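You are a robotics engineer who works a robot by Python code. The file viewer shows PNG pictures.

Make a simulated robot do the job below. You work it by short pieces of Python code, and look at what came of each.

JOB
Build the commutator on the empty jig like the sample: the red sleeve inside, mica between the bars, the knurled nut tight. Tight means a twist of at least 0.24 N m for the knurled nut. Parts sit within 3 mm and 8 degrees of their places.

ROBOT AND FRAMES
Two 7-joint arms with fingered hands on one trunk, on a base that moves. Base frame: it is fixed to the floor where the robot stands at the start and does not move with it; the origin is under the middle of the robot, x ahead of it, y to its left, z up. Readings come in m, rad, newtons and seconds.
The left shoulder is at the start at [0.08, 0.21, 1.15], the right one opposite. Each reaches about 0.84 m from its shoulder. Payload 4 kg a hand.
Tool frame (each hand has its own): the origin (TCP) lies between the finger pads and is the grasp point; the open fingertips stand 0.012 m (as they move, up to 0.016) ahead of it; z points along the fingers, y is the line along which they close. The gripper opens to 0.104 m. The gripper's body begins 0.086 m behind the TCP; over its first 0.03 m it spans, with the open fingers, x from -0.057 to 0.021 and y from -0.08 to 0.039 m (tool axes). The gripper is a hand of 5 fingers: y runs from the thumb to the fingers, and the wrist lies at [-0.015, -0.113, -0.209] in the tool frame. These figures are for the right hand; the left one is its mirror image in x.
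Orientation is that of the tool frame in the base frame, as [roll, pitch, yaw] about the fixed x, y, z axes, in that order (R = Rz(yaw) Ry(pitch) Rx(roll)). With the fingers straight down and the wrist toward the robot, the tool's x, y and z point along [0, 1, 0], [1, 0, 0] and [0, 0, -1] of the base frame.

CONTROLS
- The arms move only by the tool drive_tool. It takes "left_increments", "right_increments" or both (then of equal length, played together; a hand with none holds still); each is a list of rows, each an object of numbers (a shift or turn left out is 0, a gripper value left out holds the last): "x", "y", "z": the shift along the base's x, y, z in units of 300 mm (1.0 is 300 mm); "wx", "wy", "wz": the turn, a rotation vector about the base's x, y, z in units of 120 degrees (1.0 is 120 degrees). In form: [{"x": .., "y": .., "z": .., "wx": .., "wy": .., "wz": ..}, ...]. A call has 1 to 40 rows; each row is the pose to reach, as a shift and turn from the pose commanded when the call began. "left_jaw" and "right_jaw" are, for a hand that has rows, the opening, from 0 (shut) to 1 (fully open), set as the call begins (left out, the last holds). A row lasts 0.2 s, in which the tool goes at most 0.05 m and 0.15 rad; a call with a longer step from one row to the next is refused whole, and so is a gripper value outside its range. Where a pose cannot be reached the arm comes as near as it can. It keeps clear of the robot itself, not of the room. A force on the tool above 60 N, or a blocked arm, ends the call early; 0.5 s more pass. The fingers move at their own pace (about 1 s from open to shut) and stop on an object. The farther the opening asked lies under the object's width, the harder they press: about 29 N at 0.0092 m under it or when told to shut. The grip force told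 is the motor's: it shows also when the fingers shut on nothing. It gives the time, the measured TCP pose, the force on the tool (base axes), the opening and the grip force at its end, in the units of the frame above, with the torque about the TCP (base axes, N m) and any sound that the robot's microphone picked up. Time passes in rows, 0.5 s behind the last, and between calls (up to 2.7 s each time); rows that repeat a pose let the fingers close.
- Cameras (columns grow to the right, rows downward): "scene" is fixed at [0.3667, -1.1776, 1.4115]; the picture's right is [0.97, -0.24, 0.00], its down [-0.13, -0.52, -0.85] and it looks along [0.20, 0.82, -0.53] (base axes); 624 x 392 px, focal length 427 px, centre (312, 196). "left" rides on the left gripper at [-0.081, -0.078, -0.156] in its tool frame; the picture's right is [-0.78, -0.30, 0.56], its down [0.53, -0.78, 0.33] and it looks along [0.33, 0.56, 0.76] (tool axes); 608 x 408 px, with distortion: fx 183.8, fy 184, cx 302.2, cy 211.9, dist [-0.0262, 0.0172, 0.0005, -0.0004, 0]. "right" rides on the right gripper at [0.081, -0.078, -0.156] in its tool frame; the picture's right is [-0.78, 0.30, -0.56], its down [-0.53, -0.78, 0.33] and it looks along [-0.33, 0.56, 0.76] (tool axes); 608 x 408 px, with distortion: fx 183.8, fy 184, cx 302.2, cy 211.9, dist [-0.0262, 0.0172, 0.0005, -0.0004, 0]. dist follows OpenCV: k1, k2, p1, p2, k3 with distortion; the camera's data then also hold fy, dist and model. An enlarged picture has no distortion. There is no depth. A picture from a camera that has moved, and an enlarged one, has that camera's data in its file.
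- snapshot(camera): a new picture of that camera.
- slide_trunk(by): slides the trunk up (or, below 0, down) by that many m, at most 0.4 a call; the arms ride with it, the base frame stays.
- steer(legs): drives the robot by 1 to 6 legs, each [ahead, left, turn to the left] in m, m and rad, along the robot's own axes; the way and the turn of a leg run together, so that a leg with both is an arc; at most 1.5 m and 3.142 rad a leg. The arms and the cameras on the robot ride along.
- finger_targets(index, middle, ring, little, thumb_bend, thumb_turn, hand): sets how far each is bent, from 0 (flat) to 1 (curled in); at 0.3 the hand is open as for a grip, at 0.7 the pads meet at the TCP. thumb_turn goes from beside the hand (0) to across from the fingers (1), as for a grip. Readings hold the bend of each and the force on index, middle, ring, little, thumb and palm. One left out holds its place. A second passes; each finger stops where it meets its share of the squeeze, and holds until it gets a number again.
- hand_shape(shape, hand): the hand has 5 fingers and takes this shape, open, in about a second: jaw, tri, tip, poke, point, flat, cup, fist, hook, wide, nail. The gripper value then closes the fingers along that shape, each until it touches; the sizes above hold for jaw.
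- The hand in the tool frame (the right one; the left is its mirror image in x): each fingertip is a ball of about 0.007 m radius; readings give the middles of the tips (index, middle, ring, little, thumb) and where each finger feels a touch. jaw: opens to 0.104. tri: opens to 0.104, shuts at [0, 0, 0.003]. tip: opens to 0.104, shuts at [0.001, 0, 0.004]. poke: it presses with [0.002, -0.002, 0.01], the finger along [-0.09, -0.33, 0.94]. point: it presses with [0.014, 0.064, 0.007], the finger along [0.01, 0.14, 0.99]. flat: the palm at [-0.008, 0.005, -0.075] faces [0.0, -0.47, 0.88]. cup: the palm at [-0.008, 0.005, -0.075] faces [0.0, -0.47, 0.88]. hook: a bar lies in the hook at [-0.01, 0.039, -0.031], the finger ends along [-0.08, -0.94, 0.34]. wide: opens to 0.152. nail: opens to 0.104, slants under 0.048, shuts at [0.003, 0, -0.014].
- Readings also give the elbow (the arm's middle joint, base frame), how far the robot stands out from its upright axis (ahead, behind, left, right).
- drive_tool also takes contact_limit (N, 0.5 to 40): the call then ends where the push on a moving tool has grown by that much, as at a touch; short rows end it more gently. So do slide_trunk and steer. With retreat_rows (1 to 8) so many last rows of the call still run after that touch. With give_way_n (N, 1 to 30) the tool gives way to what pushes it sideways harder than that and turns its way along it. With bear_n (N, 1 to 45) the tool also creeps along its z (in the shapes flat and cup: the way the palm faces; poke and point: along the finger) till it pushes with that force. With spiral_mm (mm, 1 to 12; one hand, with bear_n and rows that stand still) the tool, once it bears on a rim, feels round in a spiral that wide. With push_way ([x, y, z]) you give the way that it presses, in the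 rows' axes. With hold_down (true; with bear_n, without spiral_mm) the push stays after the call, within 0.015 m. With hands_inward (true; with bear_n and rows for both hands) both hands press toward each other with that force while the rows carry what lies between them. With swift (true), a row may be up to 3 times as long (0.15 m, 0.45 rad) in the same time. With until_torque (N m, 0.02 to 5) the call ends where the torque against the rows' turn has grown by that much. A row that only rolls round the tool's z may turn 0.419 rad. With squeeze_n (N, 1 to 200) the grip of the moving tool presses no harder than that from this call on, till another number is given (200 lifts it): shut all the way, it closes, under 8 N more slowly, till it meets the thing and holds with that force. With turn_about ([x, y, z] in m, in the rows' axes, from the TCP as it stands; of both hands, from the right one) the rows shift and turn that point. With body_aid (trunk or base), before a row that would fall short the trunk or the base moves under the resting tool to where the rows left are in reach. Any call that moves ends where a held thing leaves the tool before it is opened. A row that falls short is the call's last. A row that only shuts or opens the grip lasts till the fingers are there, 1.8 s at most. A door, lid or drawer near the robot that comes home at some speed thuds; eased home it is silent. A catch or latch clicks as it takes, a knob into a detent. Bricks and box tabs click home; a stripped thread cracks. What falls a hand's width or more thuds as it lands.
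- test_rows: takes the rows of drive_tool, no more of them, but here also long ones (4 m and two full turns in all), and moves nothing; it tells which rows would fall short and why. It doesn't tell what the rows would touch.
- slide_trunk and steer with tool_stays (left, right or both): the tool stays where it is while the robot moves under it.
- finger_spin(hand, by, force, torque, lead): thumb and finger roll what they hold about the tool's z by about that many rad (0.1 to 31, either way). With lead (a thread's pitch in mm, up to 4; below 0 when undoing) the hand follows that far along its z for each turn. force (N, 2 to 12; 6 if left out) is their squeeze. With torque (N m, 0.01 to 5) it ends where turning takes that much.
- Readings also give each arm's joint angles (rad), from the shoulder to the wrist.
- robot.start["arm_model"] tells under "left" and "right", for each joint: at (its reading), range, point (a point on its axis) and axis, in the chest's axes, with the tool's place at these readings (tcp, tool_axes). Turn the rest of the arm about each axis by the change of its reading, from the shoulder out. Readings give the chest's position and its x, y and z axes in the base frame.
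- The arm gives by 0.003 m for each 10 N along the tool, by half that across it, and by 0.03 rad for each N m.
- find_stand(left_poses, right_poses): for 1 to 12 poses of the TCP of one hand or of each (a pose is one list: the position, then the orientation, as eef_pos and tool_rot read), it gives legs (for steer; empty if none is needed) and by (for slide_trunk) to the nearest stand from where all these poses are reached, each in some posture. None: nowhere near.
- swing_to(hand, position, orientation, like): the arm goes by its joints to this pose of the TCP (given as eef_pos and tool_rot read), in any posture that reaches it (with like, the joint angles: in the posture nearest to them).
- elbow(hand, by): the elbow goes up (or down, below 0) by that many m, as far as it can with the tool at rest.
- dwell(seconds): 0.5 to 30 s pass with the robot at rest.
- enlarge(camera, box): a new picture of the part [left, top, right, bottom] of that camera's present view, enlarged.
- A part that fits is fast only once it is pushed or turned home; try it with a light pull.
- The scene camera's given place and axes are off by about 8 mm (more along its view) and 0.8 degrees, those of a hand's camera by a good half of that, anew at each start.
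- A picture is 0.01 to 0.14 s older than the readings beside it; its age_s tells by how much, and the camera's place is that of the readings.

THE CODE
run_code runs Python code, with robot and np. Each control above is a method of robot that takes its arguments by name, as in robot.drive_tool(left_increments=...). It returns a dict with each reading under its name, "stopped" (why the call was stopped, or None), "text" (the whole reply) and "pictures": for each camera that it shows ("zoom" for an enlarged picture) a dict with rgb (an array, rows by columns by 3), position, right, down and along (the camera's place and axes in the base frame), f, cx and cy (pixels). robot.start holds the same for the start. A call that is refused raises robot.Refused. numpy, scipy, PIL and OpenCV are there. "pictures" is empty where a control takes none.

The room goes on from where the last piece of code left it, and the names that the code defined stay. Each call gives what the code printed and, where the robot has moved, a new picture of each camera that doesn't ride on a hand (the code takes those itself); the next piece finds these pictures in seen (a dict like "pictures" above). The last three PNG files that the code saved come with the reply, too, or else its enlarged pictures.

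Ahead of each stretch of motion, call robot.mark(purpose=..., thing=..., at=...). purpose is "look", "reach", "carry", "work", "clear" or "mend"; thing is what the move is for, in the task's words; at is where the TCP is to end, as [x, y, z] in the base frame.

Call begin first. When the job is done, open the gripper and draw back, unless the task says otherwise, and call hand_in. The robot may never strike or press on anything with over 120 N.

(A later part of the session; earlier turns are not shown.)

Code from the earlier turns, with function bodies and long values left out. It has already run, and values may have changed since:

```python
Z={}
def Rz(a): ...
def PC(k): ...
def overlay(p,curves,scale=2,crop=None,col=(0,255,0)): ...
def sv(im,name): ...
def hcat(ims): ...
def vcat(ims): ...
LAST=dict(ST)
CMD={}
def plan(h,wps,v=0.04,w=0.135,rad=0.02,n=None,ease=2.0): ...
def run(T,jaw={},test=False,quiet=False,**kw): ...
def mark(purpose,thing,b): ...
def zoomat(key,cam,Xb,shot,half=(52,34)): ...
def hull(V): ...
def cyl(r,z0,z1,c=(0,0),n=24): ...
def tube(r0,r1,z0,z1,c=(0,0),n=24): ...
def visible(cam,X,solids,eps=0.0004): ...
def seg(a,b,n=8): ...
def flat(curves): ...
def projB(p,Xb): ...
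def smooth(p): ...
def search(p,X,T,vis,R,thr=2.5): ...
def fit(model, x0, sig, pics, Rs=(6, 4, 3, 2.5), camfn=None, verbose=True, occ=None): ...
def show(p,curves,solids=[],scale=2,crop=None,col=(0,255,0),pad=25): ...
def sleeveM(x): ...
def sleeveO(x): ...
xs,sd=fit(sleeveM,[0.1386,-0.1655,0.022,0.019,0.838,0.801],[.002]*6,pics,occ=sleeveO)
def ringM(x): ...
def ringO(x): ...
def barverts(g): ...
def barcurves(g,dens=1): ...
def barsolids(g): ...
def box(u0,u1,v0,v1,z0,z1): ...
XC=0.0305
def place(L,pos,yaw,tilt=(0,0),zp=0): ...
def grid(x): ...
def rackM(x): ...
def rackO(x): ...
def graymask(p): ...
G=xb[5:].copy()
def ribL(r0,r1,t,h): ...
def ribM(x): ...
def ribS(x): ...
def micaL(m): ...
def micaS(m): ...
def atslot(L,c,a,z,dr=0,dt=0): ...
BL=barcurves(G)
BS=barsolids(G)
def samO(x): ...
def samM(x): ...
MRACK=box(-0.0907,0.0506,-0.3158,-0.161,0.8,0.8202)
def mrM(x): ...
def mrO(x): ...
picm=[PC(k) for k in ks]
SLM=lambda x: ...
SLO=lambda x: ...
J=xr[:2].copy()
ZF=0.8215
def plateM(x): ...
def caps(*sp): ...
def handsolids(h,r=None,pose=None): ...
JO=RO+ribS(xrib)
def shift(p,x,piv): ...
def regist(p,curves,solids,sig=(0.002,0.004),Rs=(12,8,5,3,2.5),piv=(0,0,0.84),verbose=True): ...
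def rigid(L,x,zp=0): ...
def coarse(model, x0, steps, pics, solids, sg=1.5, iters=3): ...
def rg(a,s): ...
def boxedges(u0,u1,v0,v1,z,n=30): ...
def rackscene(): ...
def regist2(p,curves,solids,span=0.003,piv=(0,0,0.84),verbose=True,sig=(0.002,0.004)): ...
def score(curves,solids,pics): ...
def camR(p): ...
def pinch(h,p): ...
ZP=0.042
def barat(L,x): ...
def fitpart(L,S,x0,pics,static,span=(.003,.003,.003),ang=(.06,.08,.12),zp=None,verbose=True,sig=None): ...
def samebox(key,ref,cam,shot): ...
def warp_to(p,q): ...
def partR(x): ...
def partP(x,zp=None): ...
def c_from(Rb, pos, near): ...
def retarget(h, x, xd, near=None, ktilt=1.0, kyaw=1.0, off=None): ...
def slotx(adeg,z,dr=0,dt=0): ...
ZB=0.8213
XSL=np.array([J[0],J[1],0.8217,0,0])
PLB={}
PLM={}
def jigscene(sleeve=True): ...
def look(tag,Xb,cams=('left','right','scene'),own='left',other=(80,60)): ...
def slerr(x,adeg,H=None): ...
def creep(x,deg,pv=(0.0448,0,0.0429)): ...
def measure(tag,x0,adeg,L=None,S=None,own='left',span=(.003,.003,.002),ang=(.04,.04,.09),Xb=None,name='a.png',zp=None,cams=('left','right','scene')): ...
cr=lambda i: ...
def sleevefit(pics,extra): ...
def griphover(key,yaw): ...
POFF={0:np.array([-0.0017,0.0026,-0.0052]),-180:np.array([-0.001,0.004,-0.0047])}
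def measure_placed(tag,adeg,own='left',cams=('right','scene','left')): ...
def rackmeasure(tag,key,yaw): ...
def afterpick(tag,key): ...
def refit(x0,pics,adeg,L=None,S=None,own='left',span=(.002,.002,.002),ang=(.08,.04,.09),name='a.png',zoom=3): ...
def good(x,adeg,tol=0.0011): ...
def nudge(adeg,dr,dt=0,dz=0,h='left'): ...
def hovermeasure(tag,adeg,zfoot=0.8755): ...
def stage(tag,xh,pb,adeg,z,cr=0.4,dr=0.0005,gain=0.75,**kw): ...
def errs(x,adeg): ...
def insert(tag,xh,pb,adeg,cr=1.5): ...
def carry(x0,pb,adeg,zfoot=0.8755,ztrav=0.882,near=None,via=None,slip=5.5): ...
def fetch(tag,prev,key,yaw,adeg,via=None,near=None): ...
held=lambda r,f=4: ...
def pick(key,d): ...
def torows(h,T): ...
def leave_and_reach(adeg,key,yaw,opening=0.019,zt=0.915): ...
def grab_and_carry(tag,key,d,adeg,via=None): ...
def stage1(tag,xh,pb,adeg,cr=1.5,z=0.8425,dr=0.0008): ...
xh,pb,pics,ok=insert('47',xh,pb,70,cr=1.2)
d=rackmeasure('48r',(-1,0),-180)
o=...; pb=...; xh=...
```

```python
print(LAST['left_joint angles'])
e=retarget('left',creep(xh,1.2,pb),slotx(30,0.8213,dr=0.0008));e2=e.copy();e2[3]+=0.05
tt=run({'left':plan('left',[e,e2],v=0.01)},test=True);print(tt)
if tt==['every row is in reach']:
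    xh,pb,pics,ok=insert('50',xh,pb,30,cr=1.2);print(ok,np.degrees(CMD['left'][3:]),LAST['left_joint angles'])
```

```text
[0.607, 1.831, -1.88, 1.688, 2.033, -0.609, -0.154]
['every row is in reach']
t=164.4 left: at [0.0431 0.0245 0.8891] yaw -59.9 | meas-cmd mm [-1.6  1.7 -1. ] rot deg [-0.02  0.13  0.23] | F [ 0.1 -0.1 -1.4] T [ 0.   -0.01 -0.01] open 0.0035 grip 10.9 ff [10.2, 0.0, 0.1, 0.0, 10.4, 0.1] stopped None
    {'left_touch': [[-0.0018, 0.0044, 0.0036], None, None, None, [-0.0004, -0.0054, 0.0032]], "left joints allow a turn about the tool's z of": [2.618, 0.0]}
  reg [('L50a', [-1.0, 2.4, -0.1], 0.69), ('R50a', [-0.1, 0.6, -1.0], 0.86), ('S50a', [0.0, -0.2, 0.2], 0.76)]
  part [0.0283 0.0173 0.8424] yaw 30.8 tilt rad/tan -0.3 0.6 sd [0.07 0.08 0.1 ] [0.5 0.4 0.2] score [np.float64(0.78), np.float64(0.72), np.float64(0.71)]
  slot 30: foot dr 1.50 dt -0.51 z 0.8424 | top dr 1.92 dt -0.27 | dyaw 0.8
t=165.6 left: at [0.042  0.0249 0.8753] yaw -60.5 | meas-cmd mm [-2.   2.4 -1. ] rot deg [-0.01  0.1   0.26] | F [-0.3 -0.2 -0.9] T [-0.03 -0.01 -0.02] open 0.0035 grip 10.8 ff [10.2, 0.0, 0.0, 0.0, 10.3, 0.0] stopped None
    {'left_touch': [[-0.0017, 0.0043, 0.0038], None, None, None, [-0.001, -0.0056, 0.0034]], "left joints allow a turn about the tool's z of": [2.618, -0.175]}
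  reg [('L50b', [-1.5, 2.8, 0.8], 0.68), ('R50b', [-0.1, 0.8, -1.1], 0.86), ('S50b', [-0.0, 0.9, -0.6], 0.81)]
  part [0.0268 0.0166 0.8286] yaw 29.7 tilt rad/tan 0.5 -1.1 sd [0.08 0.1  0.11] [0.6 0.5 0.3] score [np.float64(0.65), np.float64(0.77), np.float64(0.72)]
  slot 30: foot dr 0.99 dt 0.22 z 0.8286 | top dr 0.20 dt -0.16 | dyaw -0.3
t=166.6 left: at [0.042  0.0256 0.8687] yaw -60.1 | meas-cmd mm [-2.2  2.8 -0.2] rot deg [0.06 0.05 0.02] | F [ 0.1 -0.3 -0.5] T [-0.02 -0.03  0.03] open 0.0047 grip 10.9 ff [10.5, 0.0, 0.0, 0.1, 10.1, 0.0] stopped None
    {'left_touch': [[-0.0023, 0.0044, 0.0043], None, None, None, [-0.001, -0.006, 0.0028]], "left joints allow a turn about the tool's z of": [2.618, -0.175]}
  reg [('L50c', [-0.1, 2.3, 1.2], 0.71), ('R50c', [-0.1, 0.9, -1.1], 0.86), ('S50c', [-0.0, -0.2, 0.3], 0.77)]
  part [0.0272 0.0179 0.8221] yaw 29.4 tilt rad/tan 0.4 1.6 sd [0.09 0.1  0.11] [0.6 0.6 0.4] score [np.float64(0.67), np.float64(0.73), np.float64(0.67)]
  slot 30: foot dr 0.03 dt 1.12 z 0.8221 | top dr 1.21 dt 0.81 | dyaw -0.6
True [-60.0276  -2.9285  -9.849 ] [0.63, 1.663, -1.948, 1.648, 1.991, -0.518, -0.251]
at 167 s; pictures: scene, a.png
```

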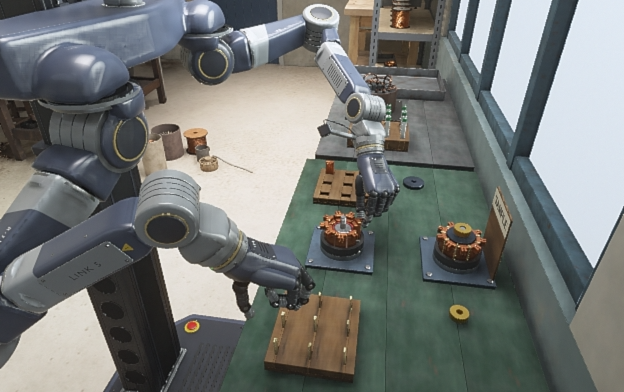

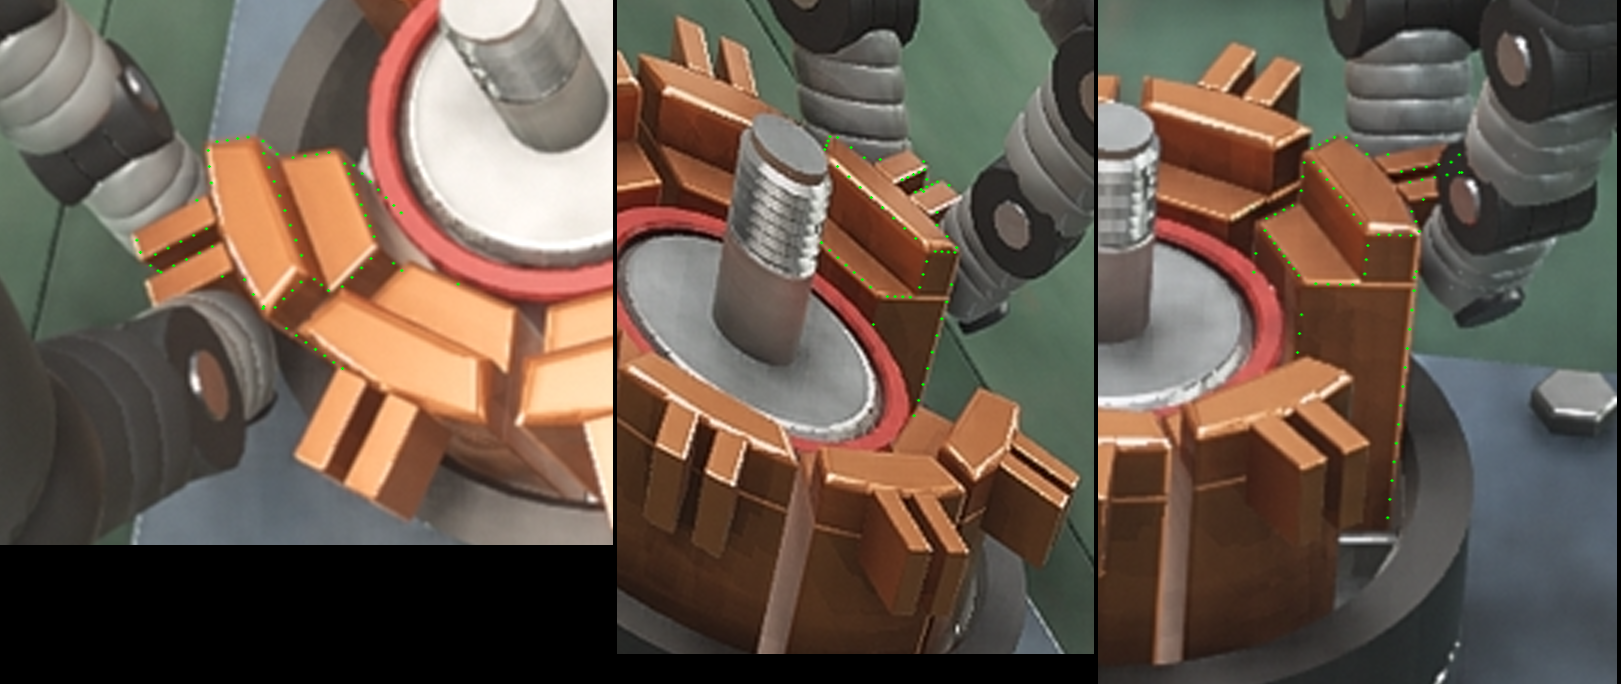

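```python
r=leave_and_reach(30,(-1,1),-180,zt=0.91)
measure_placed('51p',30,cams=('right','scene'))
d=rackmeasure('51r',(-1,1),-180)
c=CMD['left'];print(run({'left':plan('left',[[c[0],c[1],0.93],[0.056,0.03,0.93,np.radians(-110),0,-0.12],[0.048,-0.009,0.93,np.radians(-97),-0.05,-0.17],[0.048,-0.009,0.868]])},test=True))
```

```text
t=172.1 left: at [-0.0633  0.2889  0.8714] yaw -179.8 | meas-cmd mm [-1.   0.6 -0.3] rot deg [-0.15  0.17 -0.18] | F [-0.   0.1  0.1] T [-0.01  0.02  0.01] open 0.0192 grip 0.0 ff [0.1, 0.1, 0.0, 0.0, 0.0, 0.0] stopped None
    {"left joints allow a turn about the tool's z of": [0.698, -2.269]}
  part [0.0262 0.0169 0.8212] yaw 30.2 tilt rad/tan 0.7 -0.6 sd [0.1  0.27 0.2 ] [0.8 0.7 0.5] score [np.float64(0.87), np.float64(0.85)]
  slot 30: foot dr 0.35 dt 0.89 z 0.8212 | top dr -0.11 dt 0.40 | dyaw 0.2
  reg mm [ 1.27  3.51 -1.64] deg [0.02 0.06 0.05] score 0.75
  to go mm [ -0.9   0.5 -16. ] pinch-cmd [-1.6  3.5 -4.6]
['every row is in reach']
at 172 s; pictures: scene, a.png, b.png
```

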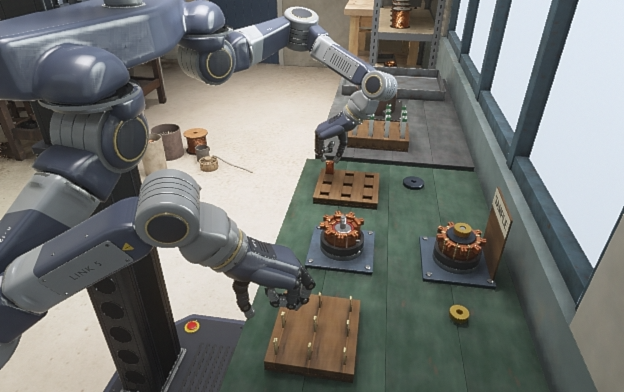

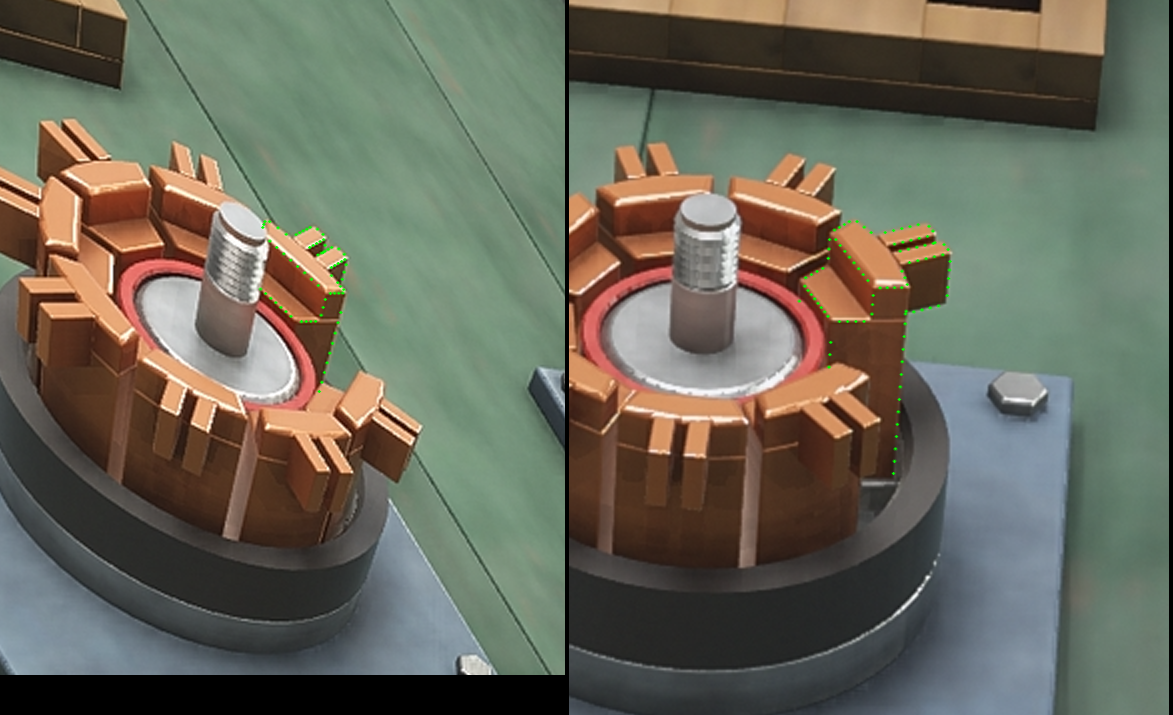

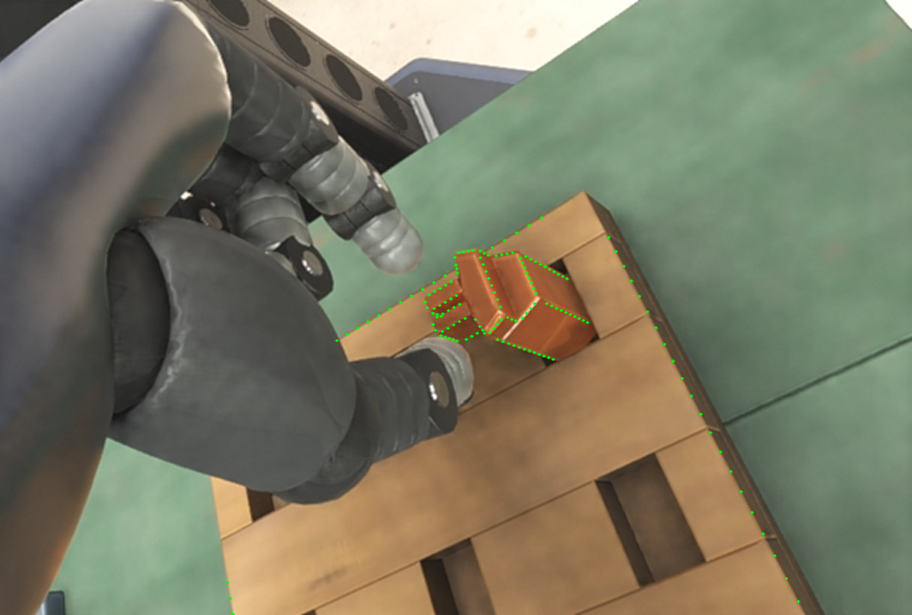

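```python
d[1]+=0.0004
o=grab_and_carry('52',(-1,1),d,350,via=(0.056,0.035))
if o:xh,pb,pics=o
```

```text
t=174.6 left: at [-0.0639  0.2923  0.8553] yaw -179.8 | meas-cmd mm [-0.8  3.3  0.1] rot deg [-0.15  0.06 -0.23] | F [-0.2 -0.6 -0.7] T [-0.01 -0.   -0.04] open 0.0077 grip 10.9 ff [10.1, 0.0, 0.0, 0.0, 9.9, 0.0] stopped None
    {'left_mean force': [0.09, 0.28, -0.27], 'left_touch': [[-0.0022, 0.0056, 0.0032], None, None, None, [-0.0007, -0.0033, 0.003]], 'right_mean force': [-0.14, -0.04, -0.14], "left joints allow a turn about the tool's z of": [0.698, -2.443]}
  pinch in bar [43.5  1.2 44.2] score 0.85
t=178.2 left: at [ 0.0451 -0.0098  0.9247] yaw -100.0 | meas-cmd mm [ 0.1 -0.2  1.3] rot deg [-0.09 -0.28  0.01] | F [ 0.1  0.1 -1.4] T [ 0.   -0.01 -0.01] open 0.0068 grip 11.0 ff [9.7, 0.0, 0.0, 0.0, 9.7, 0.1] stopped None
    {'left_touch': [[-0.0008, 0.0053, 0.0042], None, None, None, [-0.0003, -0.0038, 0.0032]], "left joints allow a turn about the tool's z of": [1.222, -0.524]}
  reg [('L52h', [0.0, 3.7, 0.8], 0.7), ('R52h', [-0.3, 0.8, -1.1], 0.87), ('S52h', [0.0, 0.9, -0.7], 0.81)]
  part [ 0.0293 -0.0064  0.8763] yaw 347.5 tilt rad/tan 2.5 -0.9 sd [0.08 0.1  0.09] [0.4 0.3 0.2] score [np.float64(0.71), np.float64(0.72), np.float64(0.61)]
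  slot 350: foot dr 0.30 dt -0.79 z 0.8764 | top dr -0.41 dt -2.59 | dyaw -2.5
  pinch in bar [44.1  1.8 44.2] offs [-2.1  2.   0.9] hand [-100.    0.   -7.]
at 178 s; pictures: scene, a.png
```

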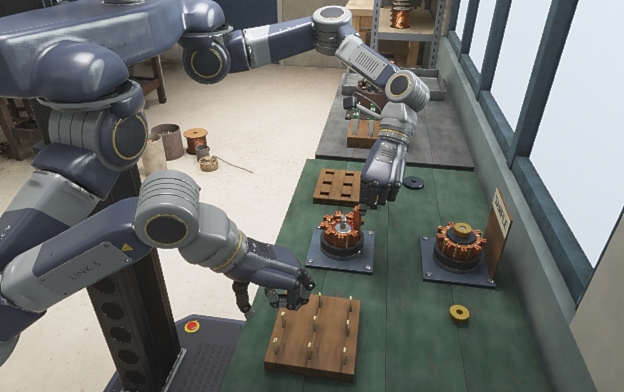

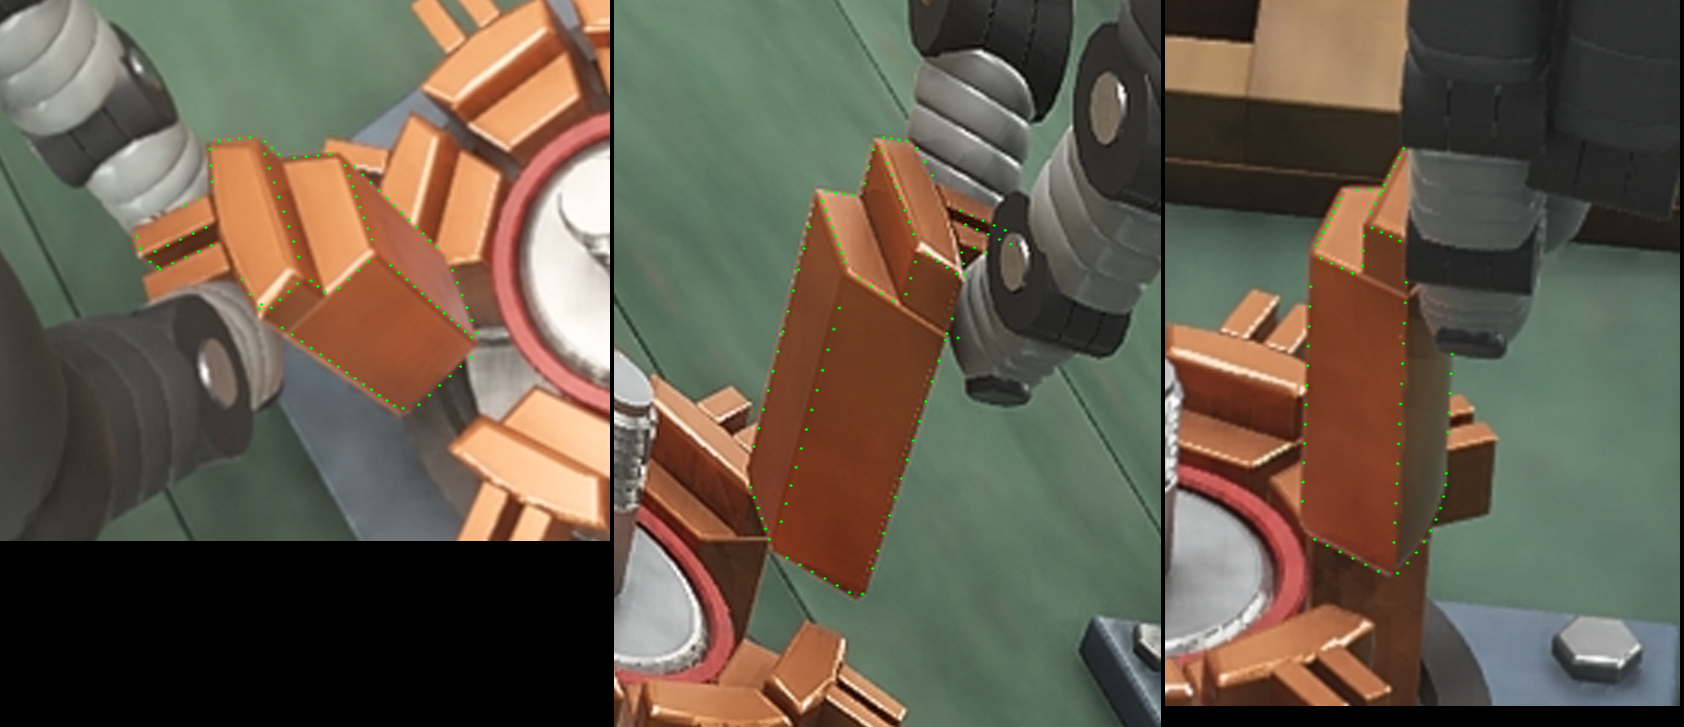

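```python
xh,pb,pics=stage1('53a',xh,pb,350,1.2)
f,dy=errs(xh,350)
if -0.0025<f[0]<0.0035 and abs(f[1])<0.0025 and abs(dy)<4.5:
    xh,pb,pics=stage('53b',xh,pb,350,0.8285,contact_limit=3)
    ims=[]
    for cm in('left','right','scene'):
        zoomat('tmp',cm,[0.04,-0.015,0.868],'tmp',(52,34));ims.append(Z['tmp']['rgb'])
    sv(hcat(ims),'b.png')
```

```text
t=179.7 left: at [ 0.0434 -0.0051  0.8891] yaw -97.5 | meas-cmd mm [-3.4  1.4 -0.2] rot deg [ 0.26 -0.17 -0.15] | F [-0.   0.9 -0.8] T [ 0.02 -0.02  0.  ] open 0.0069 grip 11.0 ff [9.9, 0.0, 0.0, 0.1, 9.9, 0.0] stopped None
    {'left_touch': [[-0.0012, 0.0059, 0.0044], None, None, None, [-0.001, -0.0037, 0.0031]], "left joints allow a turn about the tool's z of": [1.222, -0.698]}
  reg [('L53a', [0.5, 3.4, 1.0], 0.71), ('R53a', [-0.2, 0.7, -0.9], 0.86), ('S53a', [0.0, 0.8, -0.6], 0.78)]
  part [ 0.0301 -0.0028  0.8423] yaw 347.9 tilt rad/tan 0.7 1.5 sd [0.08 0.11 0.12] [0.5 0.6 0.3] score [np.float64(0.7), np.float64(0.69), np.float64(0.67)]
  slot 350: foot dr -1.34 dt 1.65 z 0.8423 | top dr -0.30 dt 1.12 | dyaw -2.1
t=180.8 left: at [ 0.0454 -0.0052  0.8748] yaw -96.3 | meas-cmd mm [-2.2  1.9 -0.9] rot deg [ 0.29 -0.19  0.09] | F [ 0.8 -0.2 -0.9] T [ 0.01 -0.03  0.03] open 0.0069 grip 11.0 ff [9.7, 0.0, 0.0, 0.0, 9.8, 0.1] stopped None
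    {'left_touch': [[-0.0017, 0.007, 0.0034], None, None, None, [-0.0009, -0.0033, 0.0034]], "left joints allow a turn about the tool's z of": [1.396, -0.698]}
  reg [('L53b', [0.0, 2.5, 1.0], 0.67), ('R53b', [-0.1, 0.7, -0.9], 0.82), ('S53b', [-0.0, 1.1, -0.9], 0.8)]
  part [ 0.0303 -0.0033  0.8278] yaw 349.8 tilt rad/tan -0.1 0.1 sd [0.09 0.12 0.12] [0.5 0.7 0.3] score [np.float64(0.67), np.float64(0.68), np.float64(0.66)]
  slot 350: foot dr -0.01 dt 0.58 z 0.8278 | top dr 0.05 dt 0.64 | dyaw -0.2
at 181 s; pictures: scene, a.png, b.png
```

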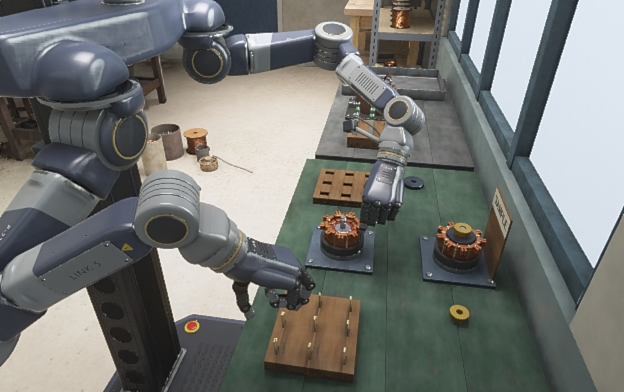

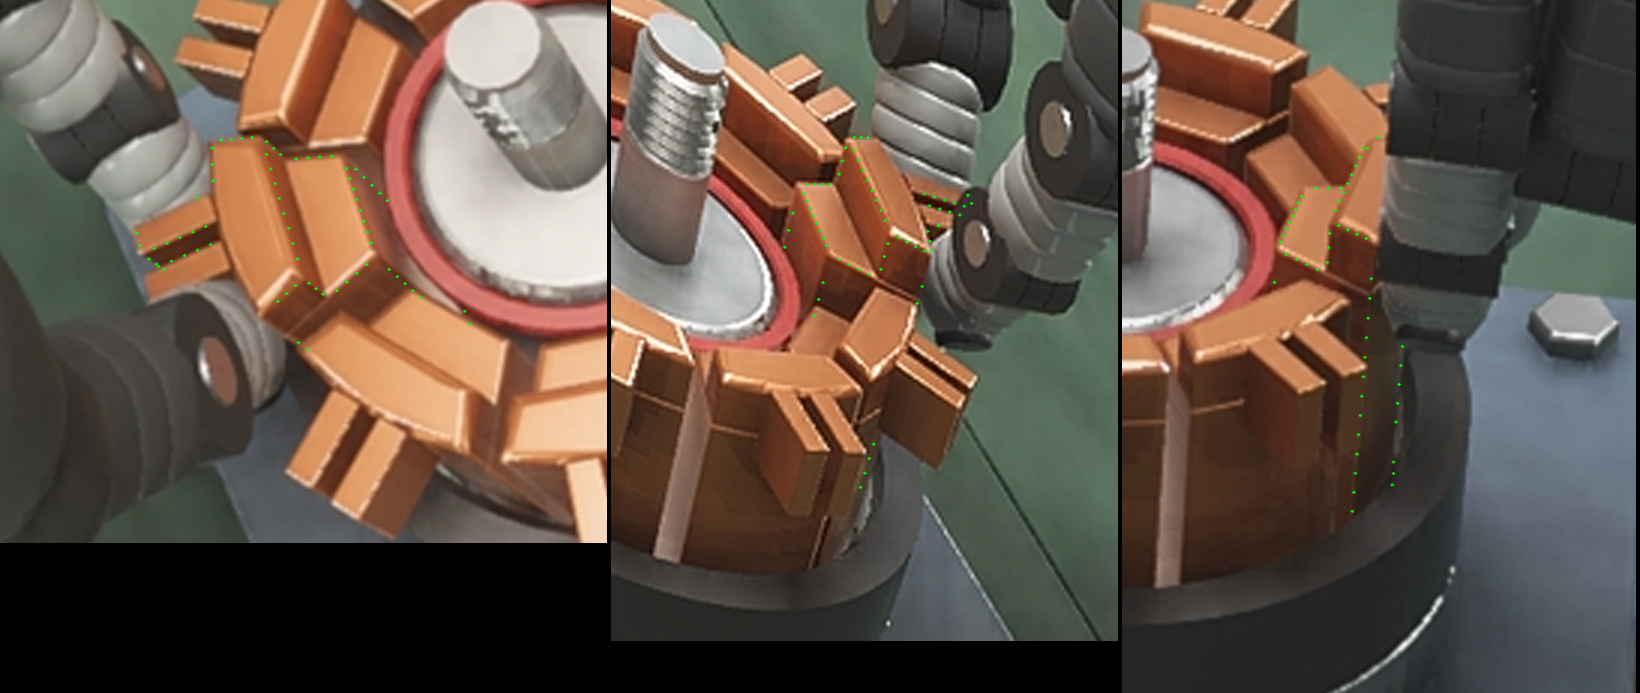

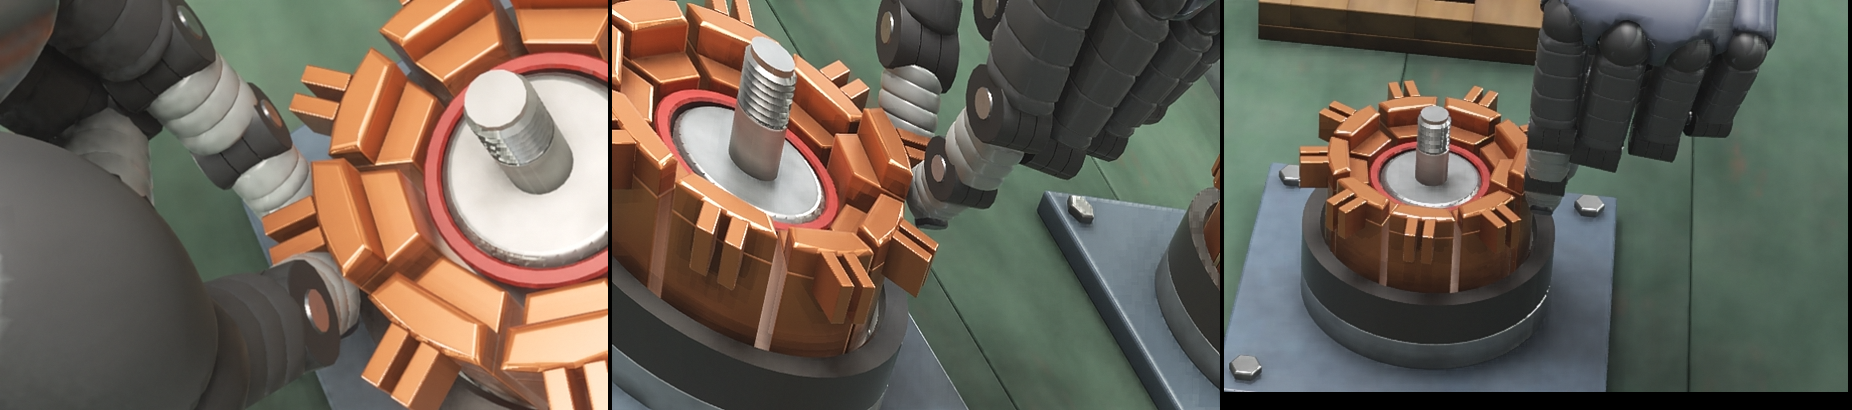

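```python
xh,pb,pics=stage('53c',xh,pb,350,0.822,cr=0,contact_limit=3)
if errs(xh,350)[0][2]<0.8242:
    c=CMD['left'].copy();WAITL=[0.04,0.25,0.93,np.radians(-25),0,0]
    mark('clear','bar',WAITL)
    up=c.copy();up[:3]+=Rz(np.radians(350))@np.array([0.0012,0,0.003])
    run({'left':np.array([c,c,up])},jaw={'left':0.0135},quiet=True);c=CMD['left'].copy()
    r=run({'left':plan('left',[[c[0],c[1],c[2]+0.016],[c[0],c[1],0.915,c[3]+.15],WAITL],v=0.035,w=0.145,rad=[0.005,0.015])})
    ks=[]
    for cm in('left','right','scene'):
        k=cm[0].upper()+'54';zoomat(k,cm,[0,0,0.85],k,(52,34) if cm=='scene' else (80,58));ks.append(k)
    PLB[350]=slotx(350,ZB);cu,so=jigscene()
    pics=[regist2(PC(k),cu,so,span=0.005) for k in ks]
    sv(vcat([hcat([show(p,cu,so,1.5) for p in pics[:2]]),show(pics[2],cu,so,1.5)]),'a.png')
```

```text
t=181.9 left: at [ 0.0457 -0.0062  0.8681] yaw -96.3 | meas-cmd mm [-2.4  1.5 -1.9] rot deg [ 0.29 -0.36  0.29] | F [ 0.6 -0.4 -1.2] T [ 0.03 -0.04 -0.02] open 0.0069 grip 11.2 ff [9.8, 0.1, 0.1, 0.0, 9.9, 0.1] stopped None
    {'left_touch': [[-0.002, 0.0063, 0.0044], None, None, None, [-0.0016, -0.0041, 0.0025]], "left joints allow a turn about the tool's z of": [1.396, -0.698]}
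  reg [('L53c', [-0.8, 3.7, 0.3], 0.74), ('R53c', [-0.2, 0.7, -0.9], 0.84), ('S53c', [-0.1, 1.2, -0.9], 0.8)]
  part [ 0.0304 -0.0036  0.8217] yaw 351.4 tilt rad/tan 0.6 0.8 sd [0.09 0.13 0.12] [0.6 0.8 0.5] score [np.float64(0.76), np.float64(0.8), np.float64(0.71)]
  slot 350: foot dr -0.45 dt 0.79 z 0.8217 | top dr 0.15 dt 0.37 | dyaw 1.4
t=187.0 left: at [0.0368 0.2538 0.9301] yaw -25.0 | meas-cmd mm [-3.2  3.8  0.1] rot deg [ 0.21 -0.06 -0.05] | F [-0.1 -0.   0.3] T [ 0.01  0.01 -0.01] open 0.0148 grip 0.1 ff [0.0, 0.0, 0.1, 0.1, 0.0, 0.0] stopped None
    {"left joints allow a turn about the tool's z of": [3.142, -2.618]}
  reg mm [-1.39  2.19 -0.54] deg [-0.01  0.05 -0.16] score 0.75
  reg mm [-0.26  0.75 -0.85] deg [-0.07 -0.05  0.  ] score 0.83
  reg mm [ 0.04  0.99 -0.74] deg [0.02 0.   0.02] score 0.82
at 187 s; pictures: scene, a.png
```

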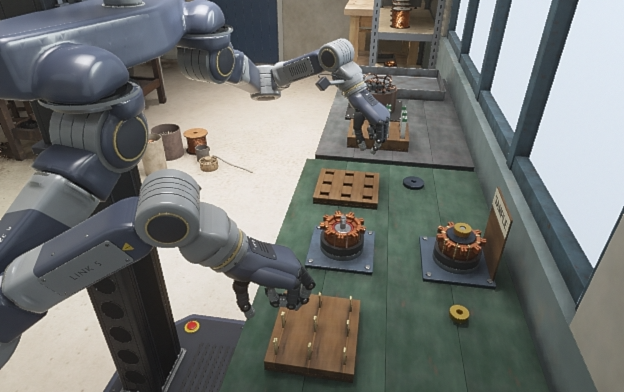

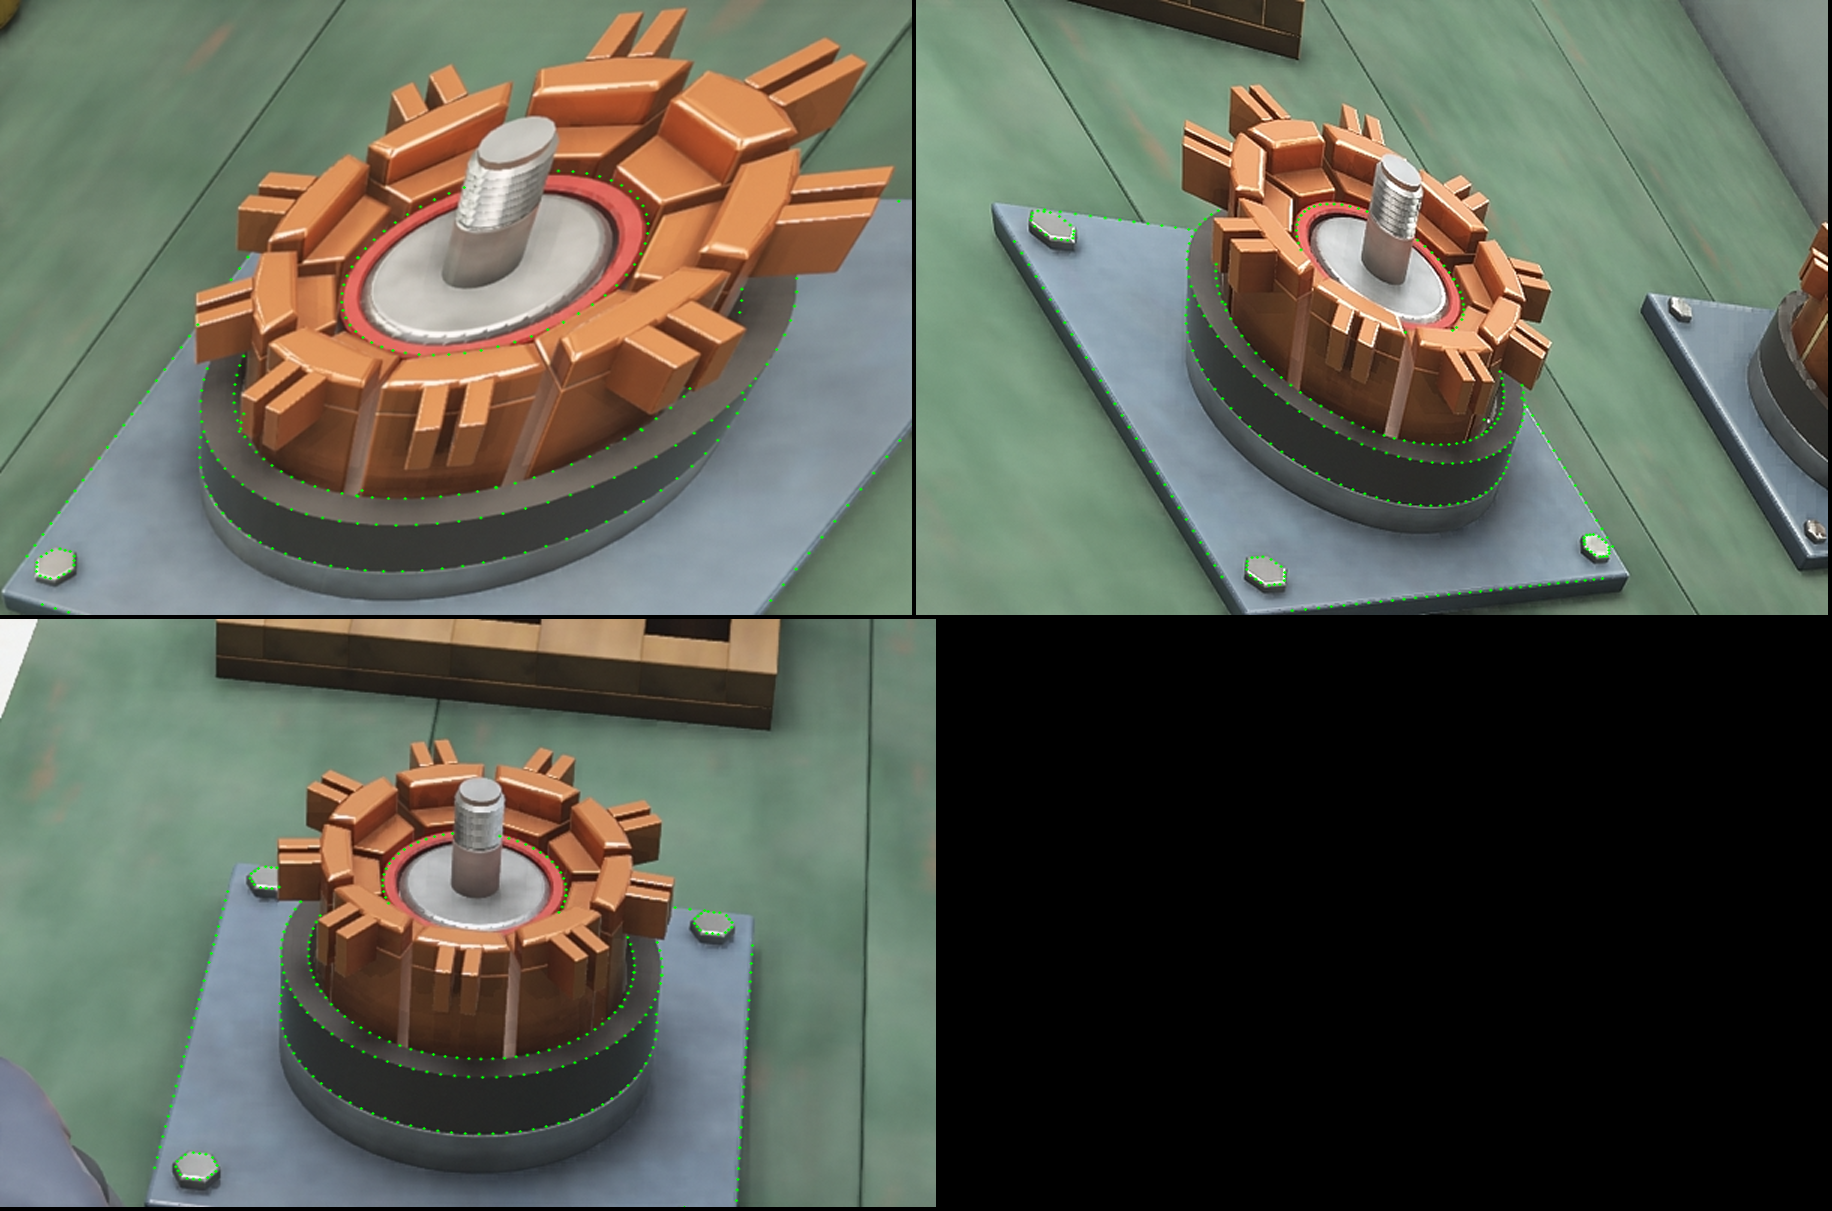

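```python
SL9=[30+40*k for k in range(9)]
def barsx(x): return {a:slotx(a,x[27],x[3*i],x[3*i+1])+[0,0,0,x[3*i+2],0,0] for i,a in enumerate(SL9)}
XB=np.r_[np.zeros(27),0.8214]
def fitbars(pics,extra=[],x0=None,sig=0.0006,verbose=True):
    global XB
    x0=XB if x0 is None else x0
    st=list(JO)+[cyl(xs[2],ZF,0.8603,XSL[:2])]+extra+[hull(c) for k,x in PLM.items() for c in barat(MS,x)]
    x,sd=fit(lambda x:[c for xx in barsx(x).values() for c in barat(BL,xx)],x0,[sig,sig,0.03]*9+[0.0003],pics,Rs=(4,3,2.5),occ=lambda x:st+[hull(c) for xx in barsx(x).values() for c in barat(BS,xx)],verbose=verbose)
    XB=x;PLB.update(barsx(x))
    if verbose:
        print('  bars dr',(x[0:27:3]*1000).round(1),'\n       dt',(x[1:27:3]*1000).round(1),'\n     dyaw',np.degrees(x[2:27:3]).round(1),'z',round(x[27],4))
        print('  gaps',{a:(round(gap(a)[0]*1000,2),round(gap(a)[1]*1000,2)) for a in range(10,360,40)})
def gap(a):
    # middle offset (tangential), width and direction of the gap at mica angle a, at the tall part
    Rr=Rz(np.radians(a));low,up,arc=barverts(G);ys=[]
    for s,k in((-20,0),(20,1)):
        x=PLB[(a+s)%360];P_=np.array([[*low[k],0.045],[*up[k],0.045],[*(arc[-1] if k==0 else arc[0]),0.045]])
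        ys.append((barat([P_],x)[0]-[*J,0])@Rr)
    y0,y1=ys[0][:,1],ys[1][:,1];lo,hi=y0.max(),y1.min()
    m=(y0+y1)/2;return (lo+hi)/2,hi-lo,(m[2]-m[0])/0.014
MS=micaS([.0234,.0302,.0378,.0024,.044,.037])
fitbars(pics,sig=0.001)
def fullscene():
    cu,so=jigscene();return cu+[c for x in PLB.values() for c in barat(BL,x)],so
cu,so=fullscene();pics=[regist(p,cu,so,Rs=(3,2.5),verbose=False) for p in pics];fitbars(pics,sig=0.001)
cu,so=fullscene()
sv(vcat([hcat([show(p,cu,so,1.5) for p in pics[:2]])]),'a.png')
# mica rack
xmk,sd=fit(lambda x:boxedges(*x),[-0.0907,0.0506,-0.3158,-0.161,0.8202],[.001]*5,picm,occ=lambda x:[]);print(xmk)
zoomat('R54m','right',[-0.02,-0.23,0.835],'R54',(85,62));zoomat('R54n','right',[-0.04,-0.2,0.835],'R54',(52,36))
sv(overlay(Z['R54n'],[],2),'b.png')
```

```text
fit [(834, 0.5), (791, 0.27), (801, 0.47)]
  bars dr [-0.   0.4 -0.   0.3  0.1 -0.   0.8 -0.6  0.1] 
       dt [ 0.3  0.3  0.2 -0.1 -0.4 -0.1  0.2  0.2 -0.1] 
     dyaw [ 0.2  0.5 -0.9  0.8  0.3  1.8 -0.1  0.4  2.6] z 0.8213
  gaps {10: (np.float64(0.28), np.float64(3.34)), 50: (np.float64(0.33), np.float64(3.39)), 90: (np.float64(0.14), np.float64(3.19)), 130: (np.float64(0.12), np.float64(3.02)), 170: (np.float64(-0.24), np.float64(3.04)), 210: (np.float64(-0.34), np.float64(3.52)), 250: (np.float64(0.32), np.float64(3.67)), 290: (np.float64(-0.04), np.float64(3.34)), 330: (np.float64(0.13), np.float64(2.68))}
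  fit [(834, 0.48), (795, 0.26), (800, 0.44)]
  bars dr [-0.1  0.3 -0.   0.3  0.1 -0.1  0.8 -0.6  0.1] 
       dt [ 0.3  0.3  0.2 -0.1 -0.5 -0.2  0.2  0.1 -0.2] 
     dyaw [ 0.2  0.5 -0.8  1.   0.5  2.1 -0.1  0.7  3. ] z 0.8213
  gaps {10: (np.float64(0.27), np.float64(3.33)), 50: (np.float64(0.32), np.float64(3.35)), 90: (np.float64(0.15), np.float64(3.2)), 130: (np.float64(0.11), np.float64(2.99)), 170: (np.float64(-0.28), np.float64(2.96)), 210: (np.float64(-0.41), np.float64(3.44)), 250: (np.float64(0.31), np.float64(3.68)), 290: (np.float64(-0.08), np.float64(3.27)), 330: (np.float64(0.07), np.float64(2.57))}
  fit [(120, 0.25), (120, 0.25), (120, 0.25)]
[-0.0908  0.0507 -0.3161 -0.1609  0.8204]
at 187 s; pictures: a.png, b.png
```

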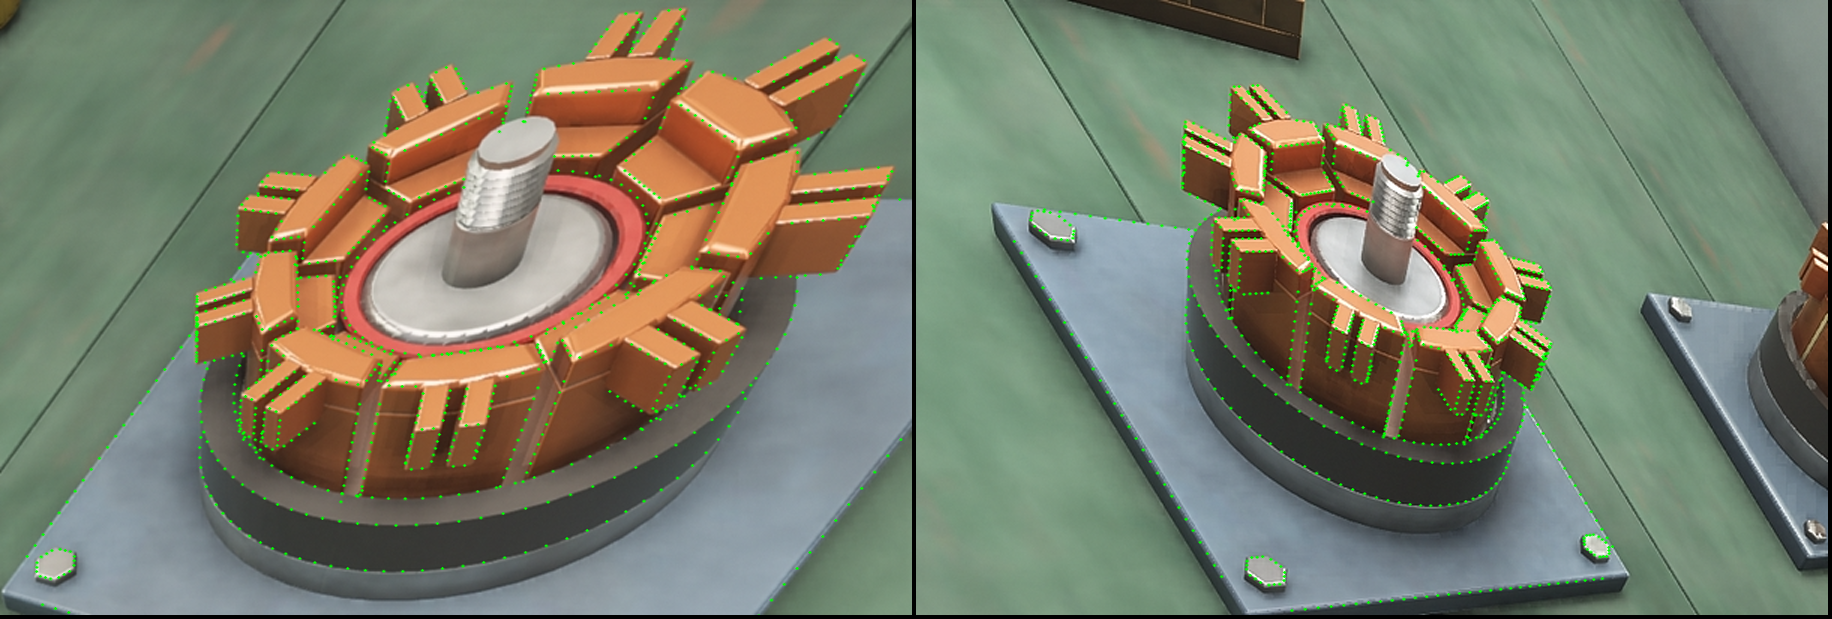

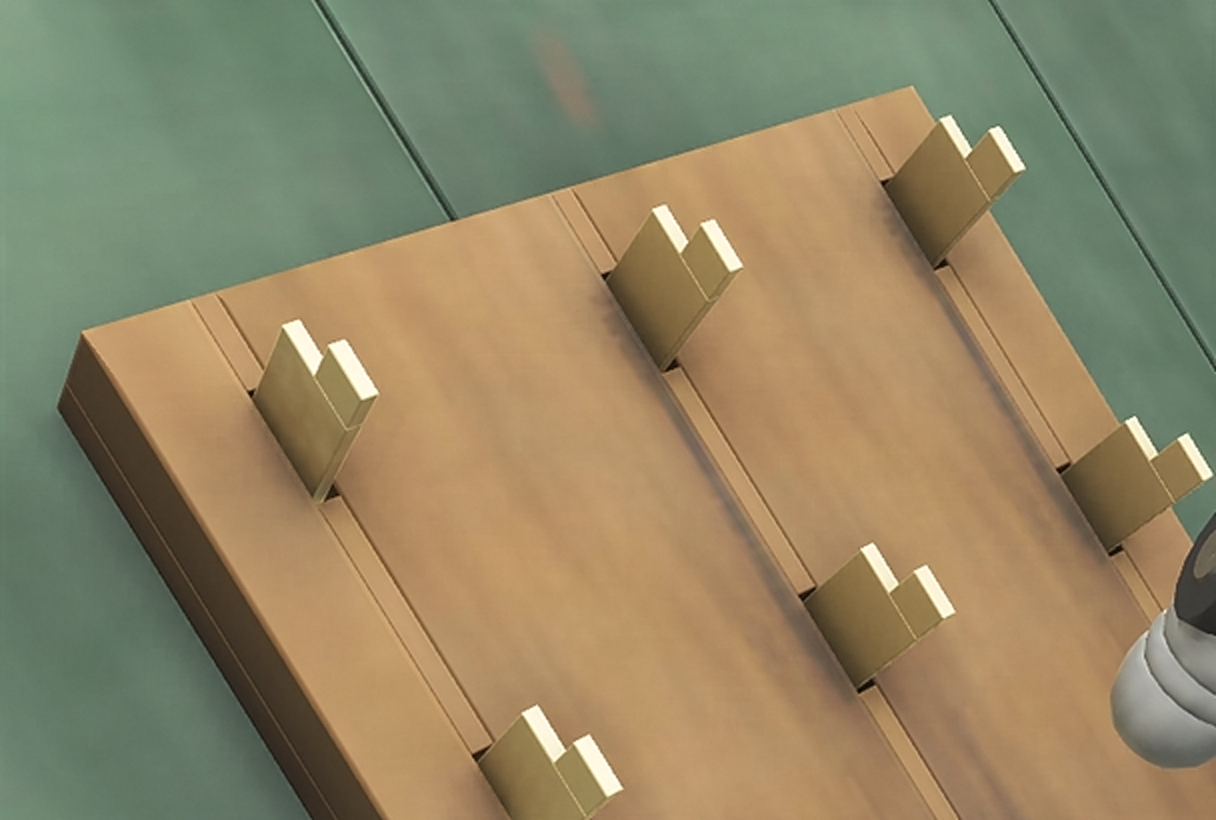

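```python
def mgrid(x): return {(i,j):np.array([x[0]+i*x[2],x[1]+j*x[3],x[4],-np.pi/2,x[5],x[6]]) for i in(-1,0,1) for j in(-1,0,1)}
def mrM(x): L=micaL([*x[7:11],.044,x[11]]);return [c for p in mgrid(x).values() for c in barat(L,p)]
def mrO(x): L=micaS([*x[7:11],.044,x[11]]);return [hull(c) for p in mgrid(x).values() for c in barat(L,p)]+[MRACK]
HSr=handsolids('right')
pm=[regist2(PC(k),boxedges(*xmk),HSr,piv=(-.02,-.24,.82),span=0.003) for k in('R54m',)]
pm.append(shift(PC('R54n'),pm[0]['reg'],(-.02,-.24,.82)))
pm+=picm
x0=np.r_[-0.0218,-0.2384,0.055,0.055,0.8075,0.05,0,.0234,.0302,.0378,.0024,.037]
xc=coarse(lambda y:mrM(np.r_[y[:2],x0[2:4],y[2:5],x0[7:]]),np.r_[x0[:2],x0[4:7]],[rg(.002,.0005),rg(.002,.0005),rg(.003,.0005),rg(.09,.03),rg(.03,.03)],pm,mrO(x0)+HSr);print(xc)
x0=np.r_[xc[:2],x0[2:4],xc[2:5],x0[7:]]
xm,sd=fit(mrM,x0,[.001,.001,.0003,.0003,.001,.03,.03,.0005,.0005,.0003,.0005,.001],pm,Rs=(4,3,2.5),occ=lambda x:mrO(x)+HSr);print(xm*1000,np.degrees(xm[5:7]))
sv(hcat([show(pm[1],mrM(xm),mrO(xm)+HSr,2),show(pm[2],mrM(xm),mrO(xm),2,(140,20,480,330))]),'a.png')
```

```text
reg mm [-0.93  0.49 -0.7 ] deg [-0.   -0.   -0.01] score 0.95
[-0.0218 -0.2389  0.806   0.02    0.    ]
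  fit [(471, 0.26), (324, 0.49), (409, 0.28), (501, 0.25), (130, 0.25)]
[ -21.922  -238.7561   55.0524   55.1046  806.5768   43.3749   -0.638    23.0925   30.2603   37.8761    2.2713   35.5003] [ 2.4852 -0.0366]
at 187 s; pictures: a.png
```

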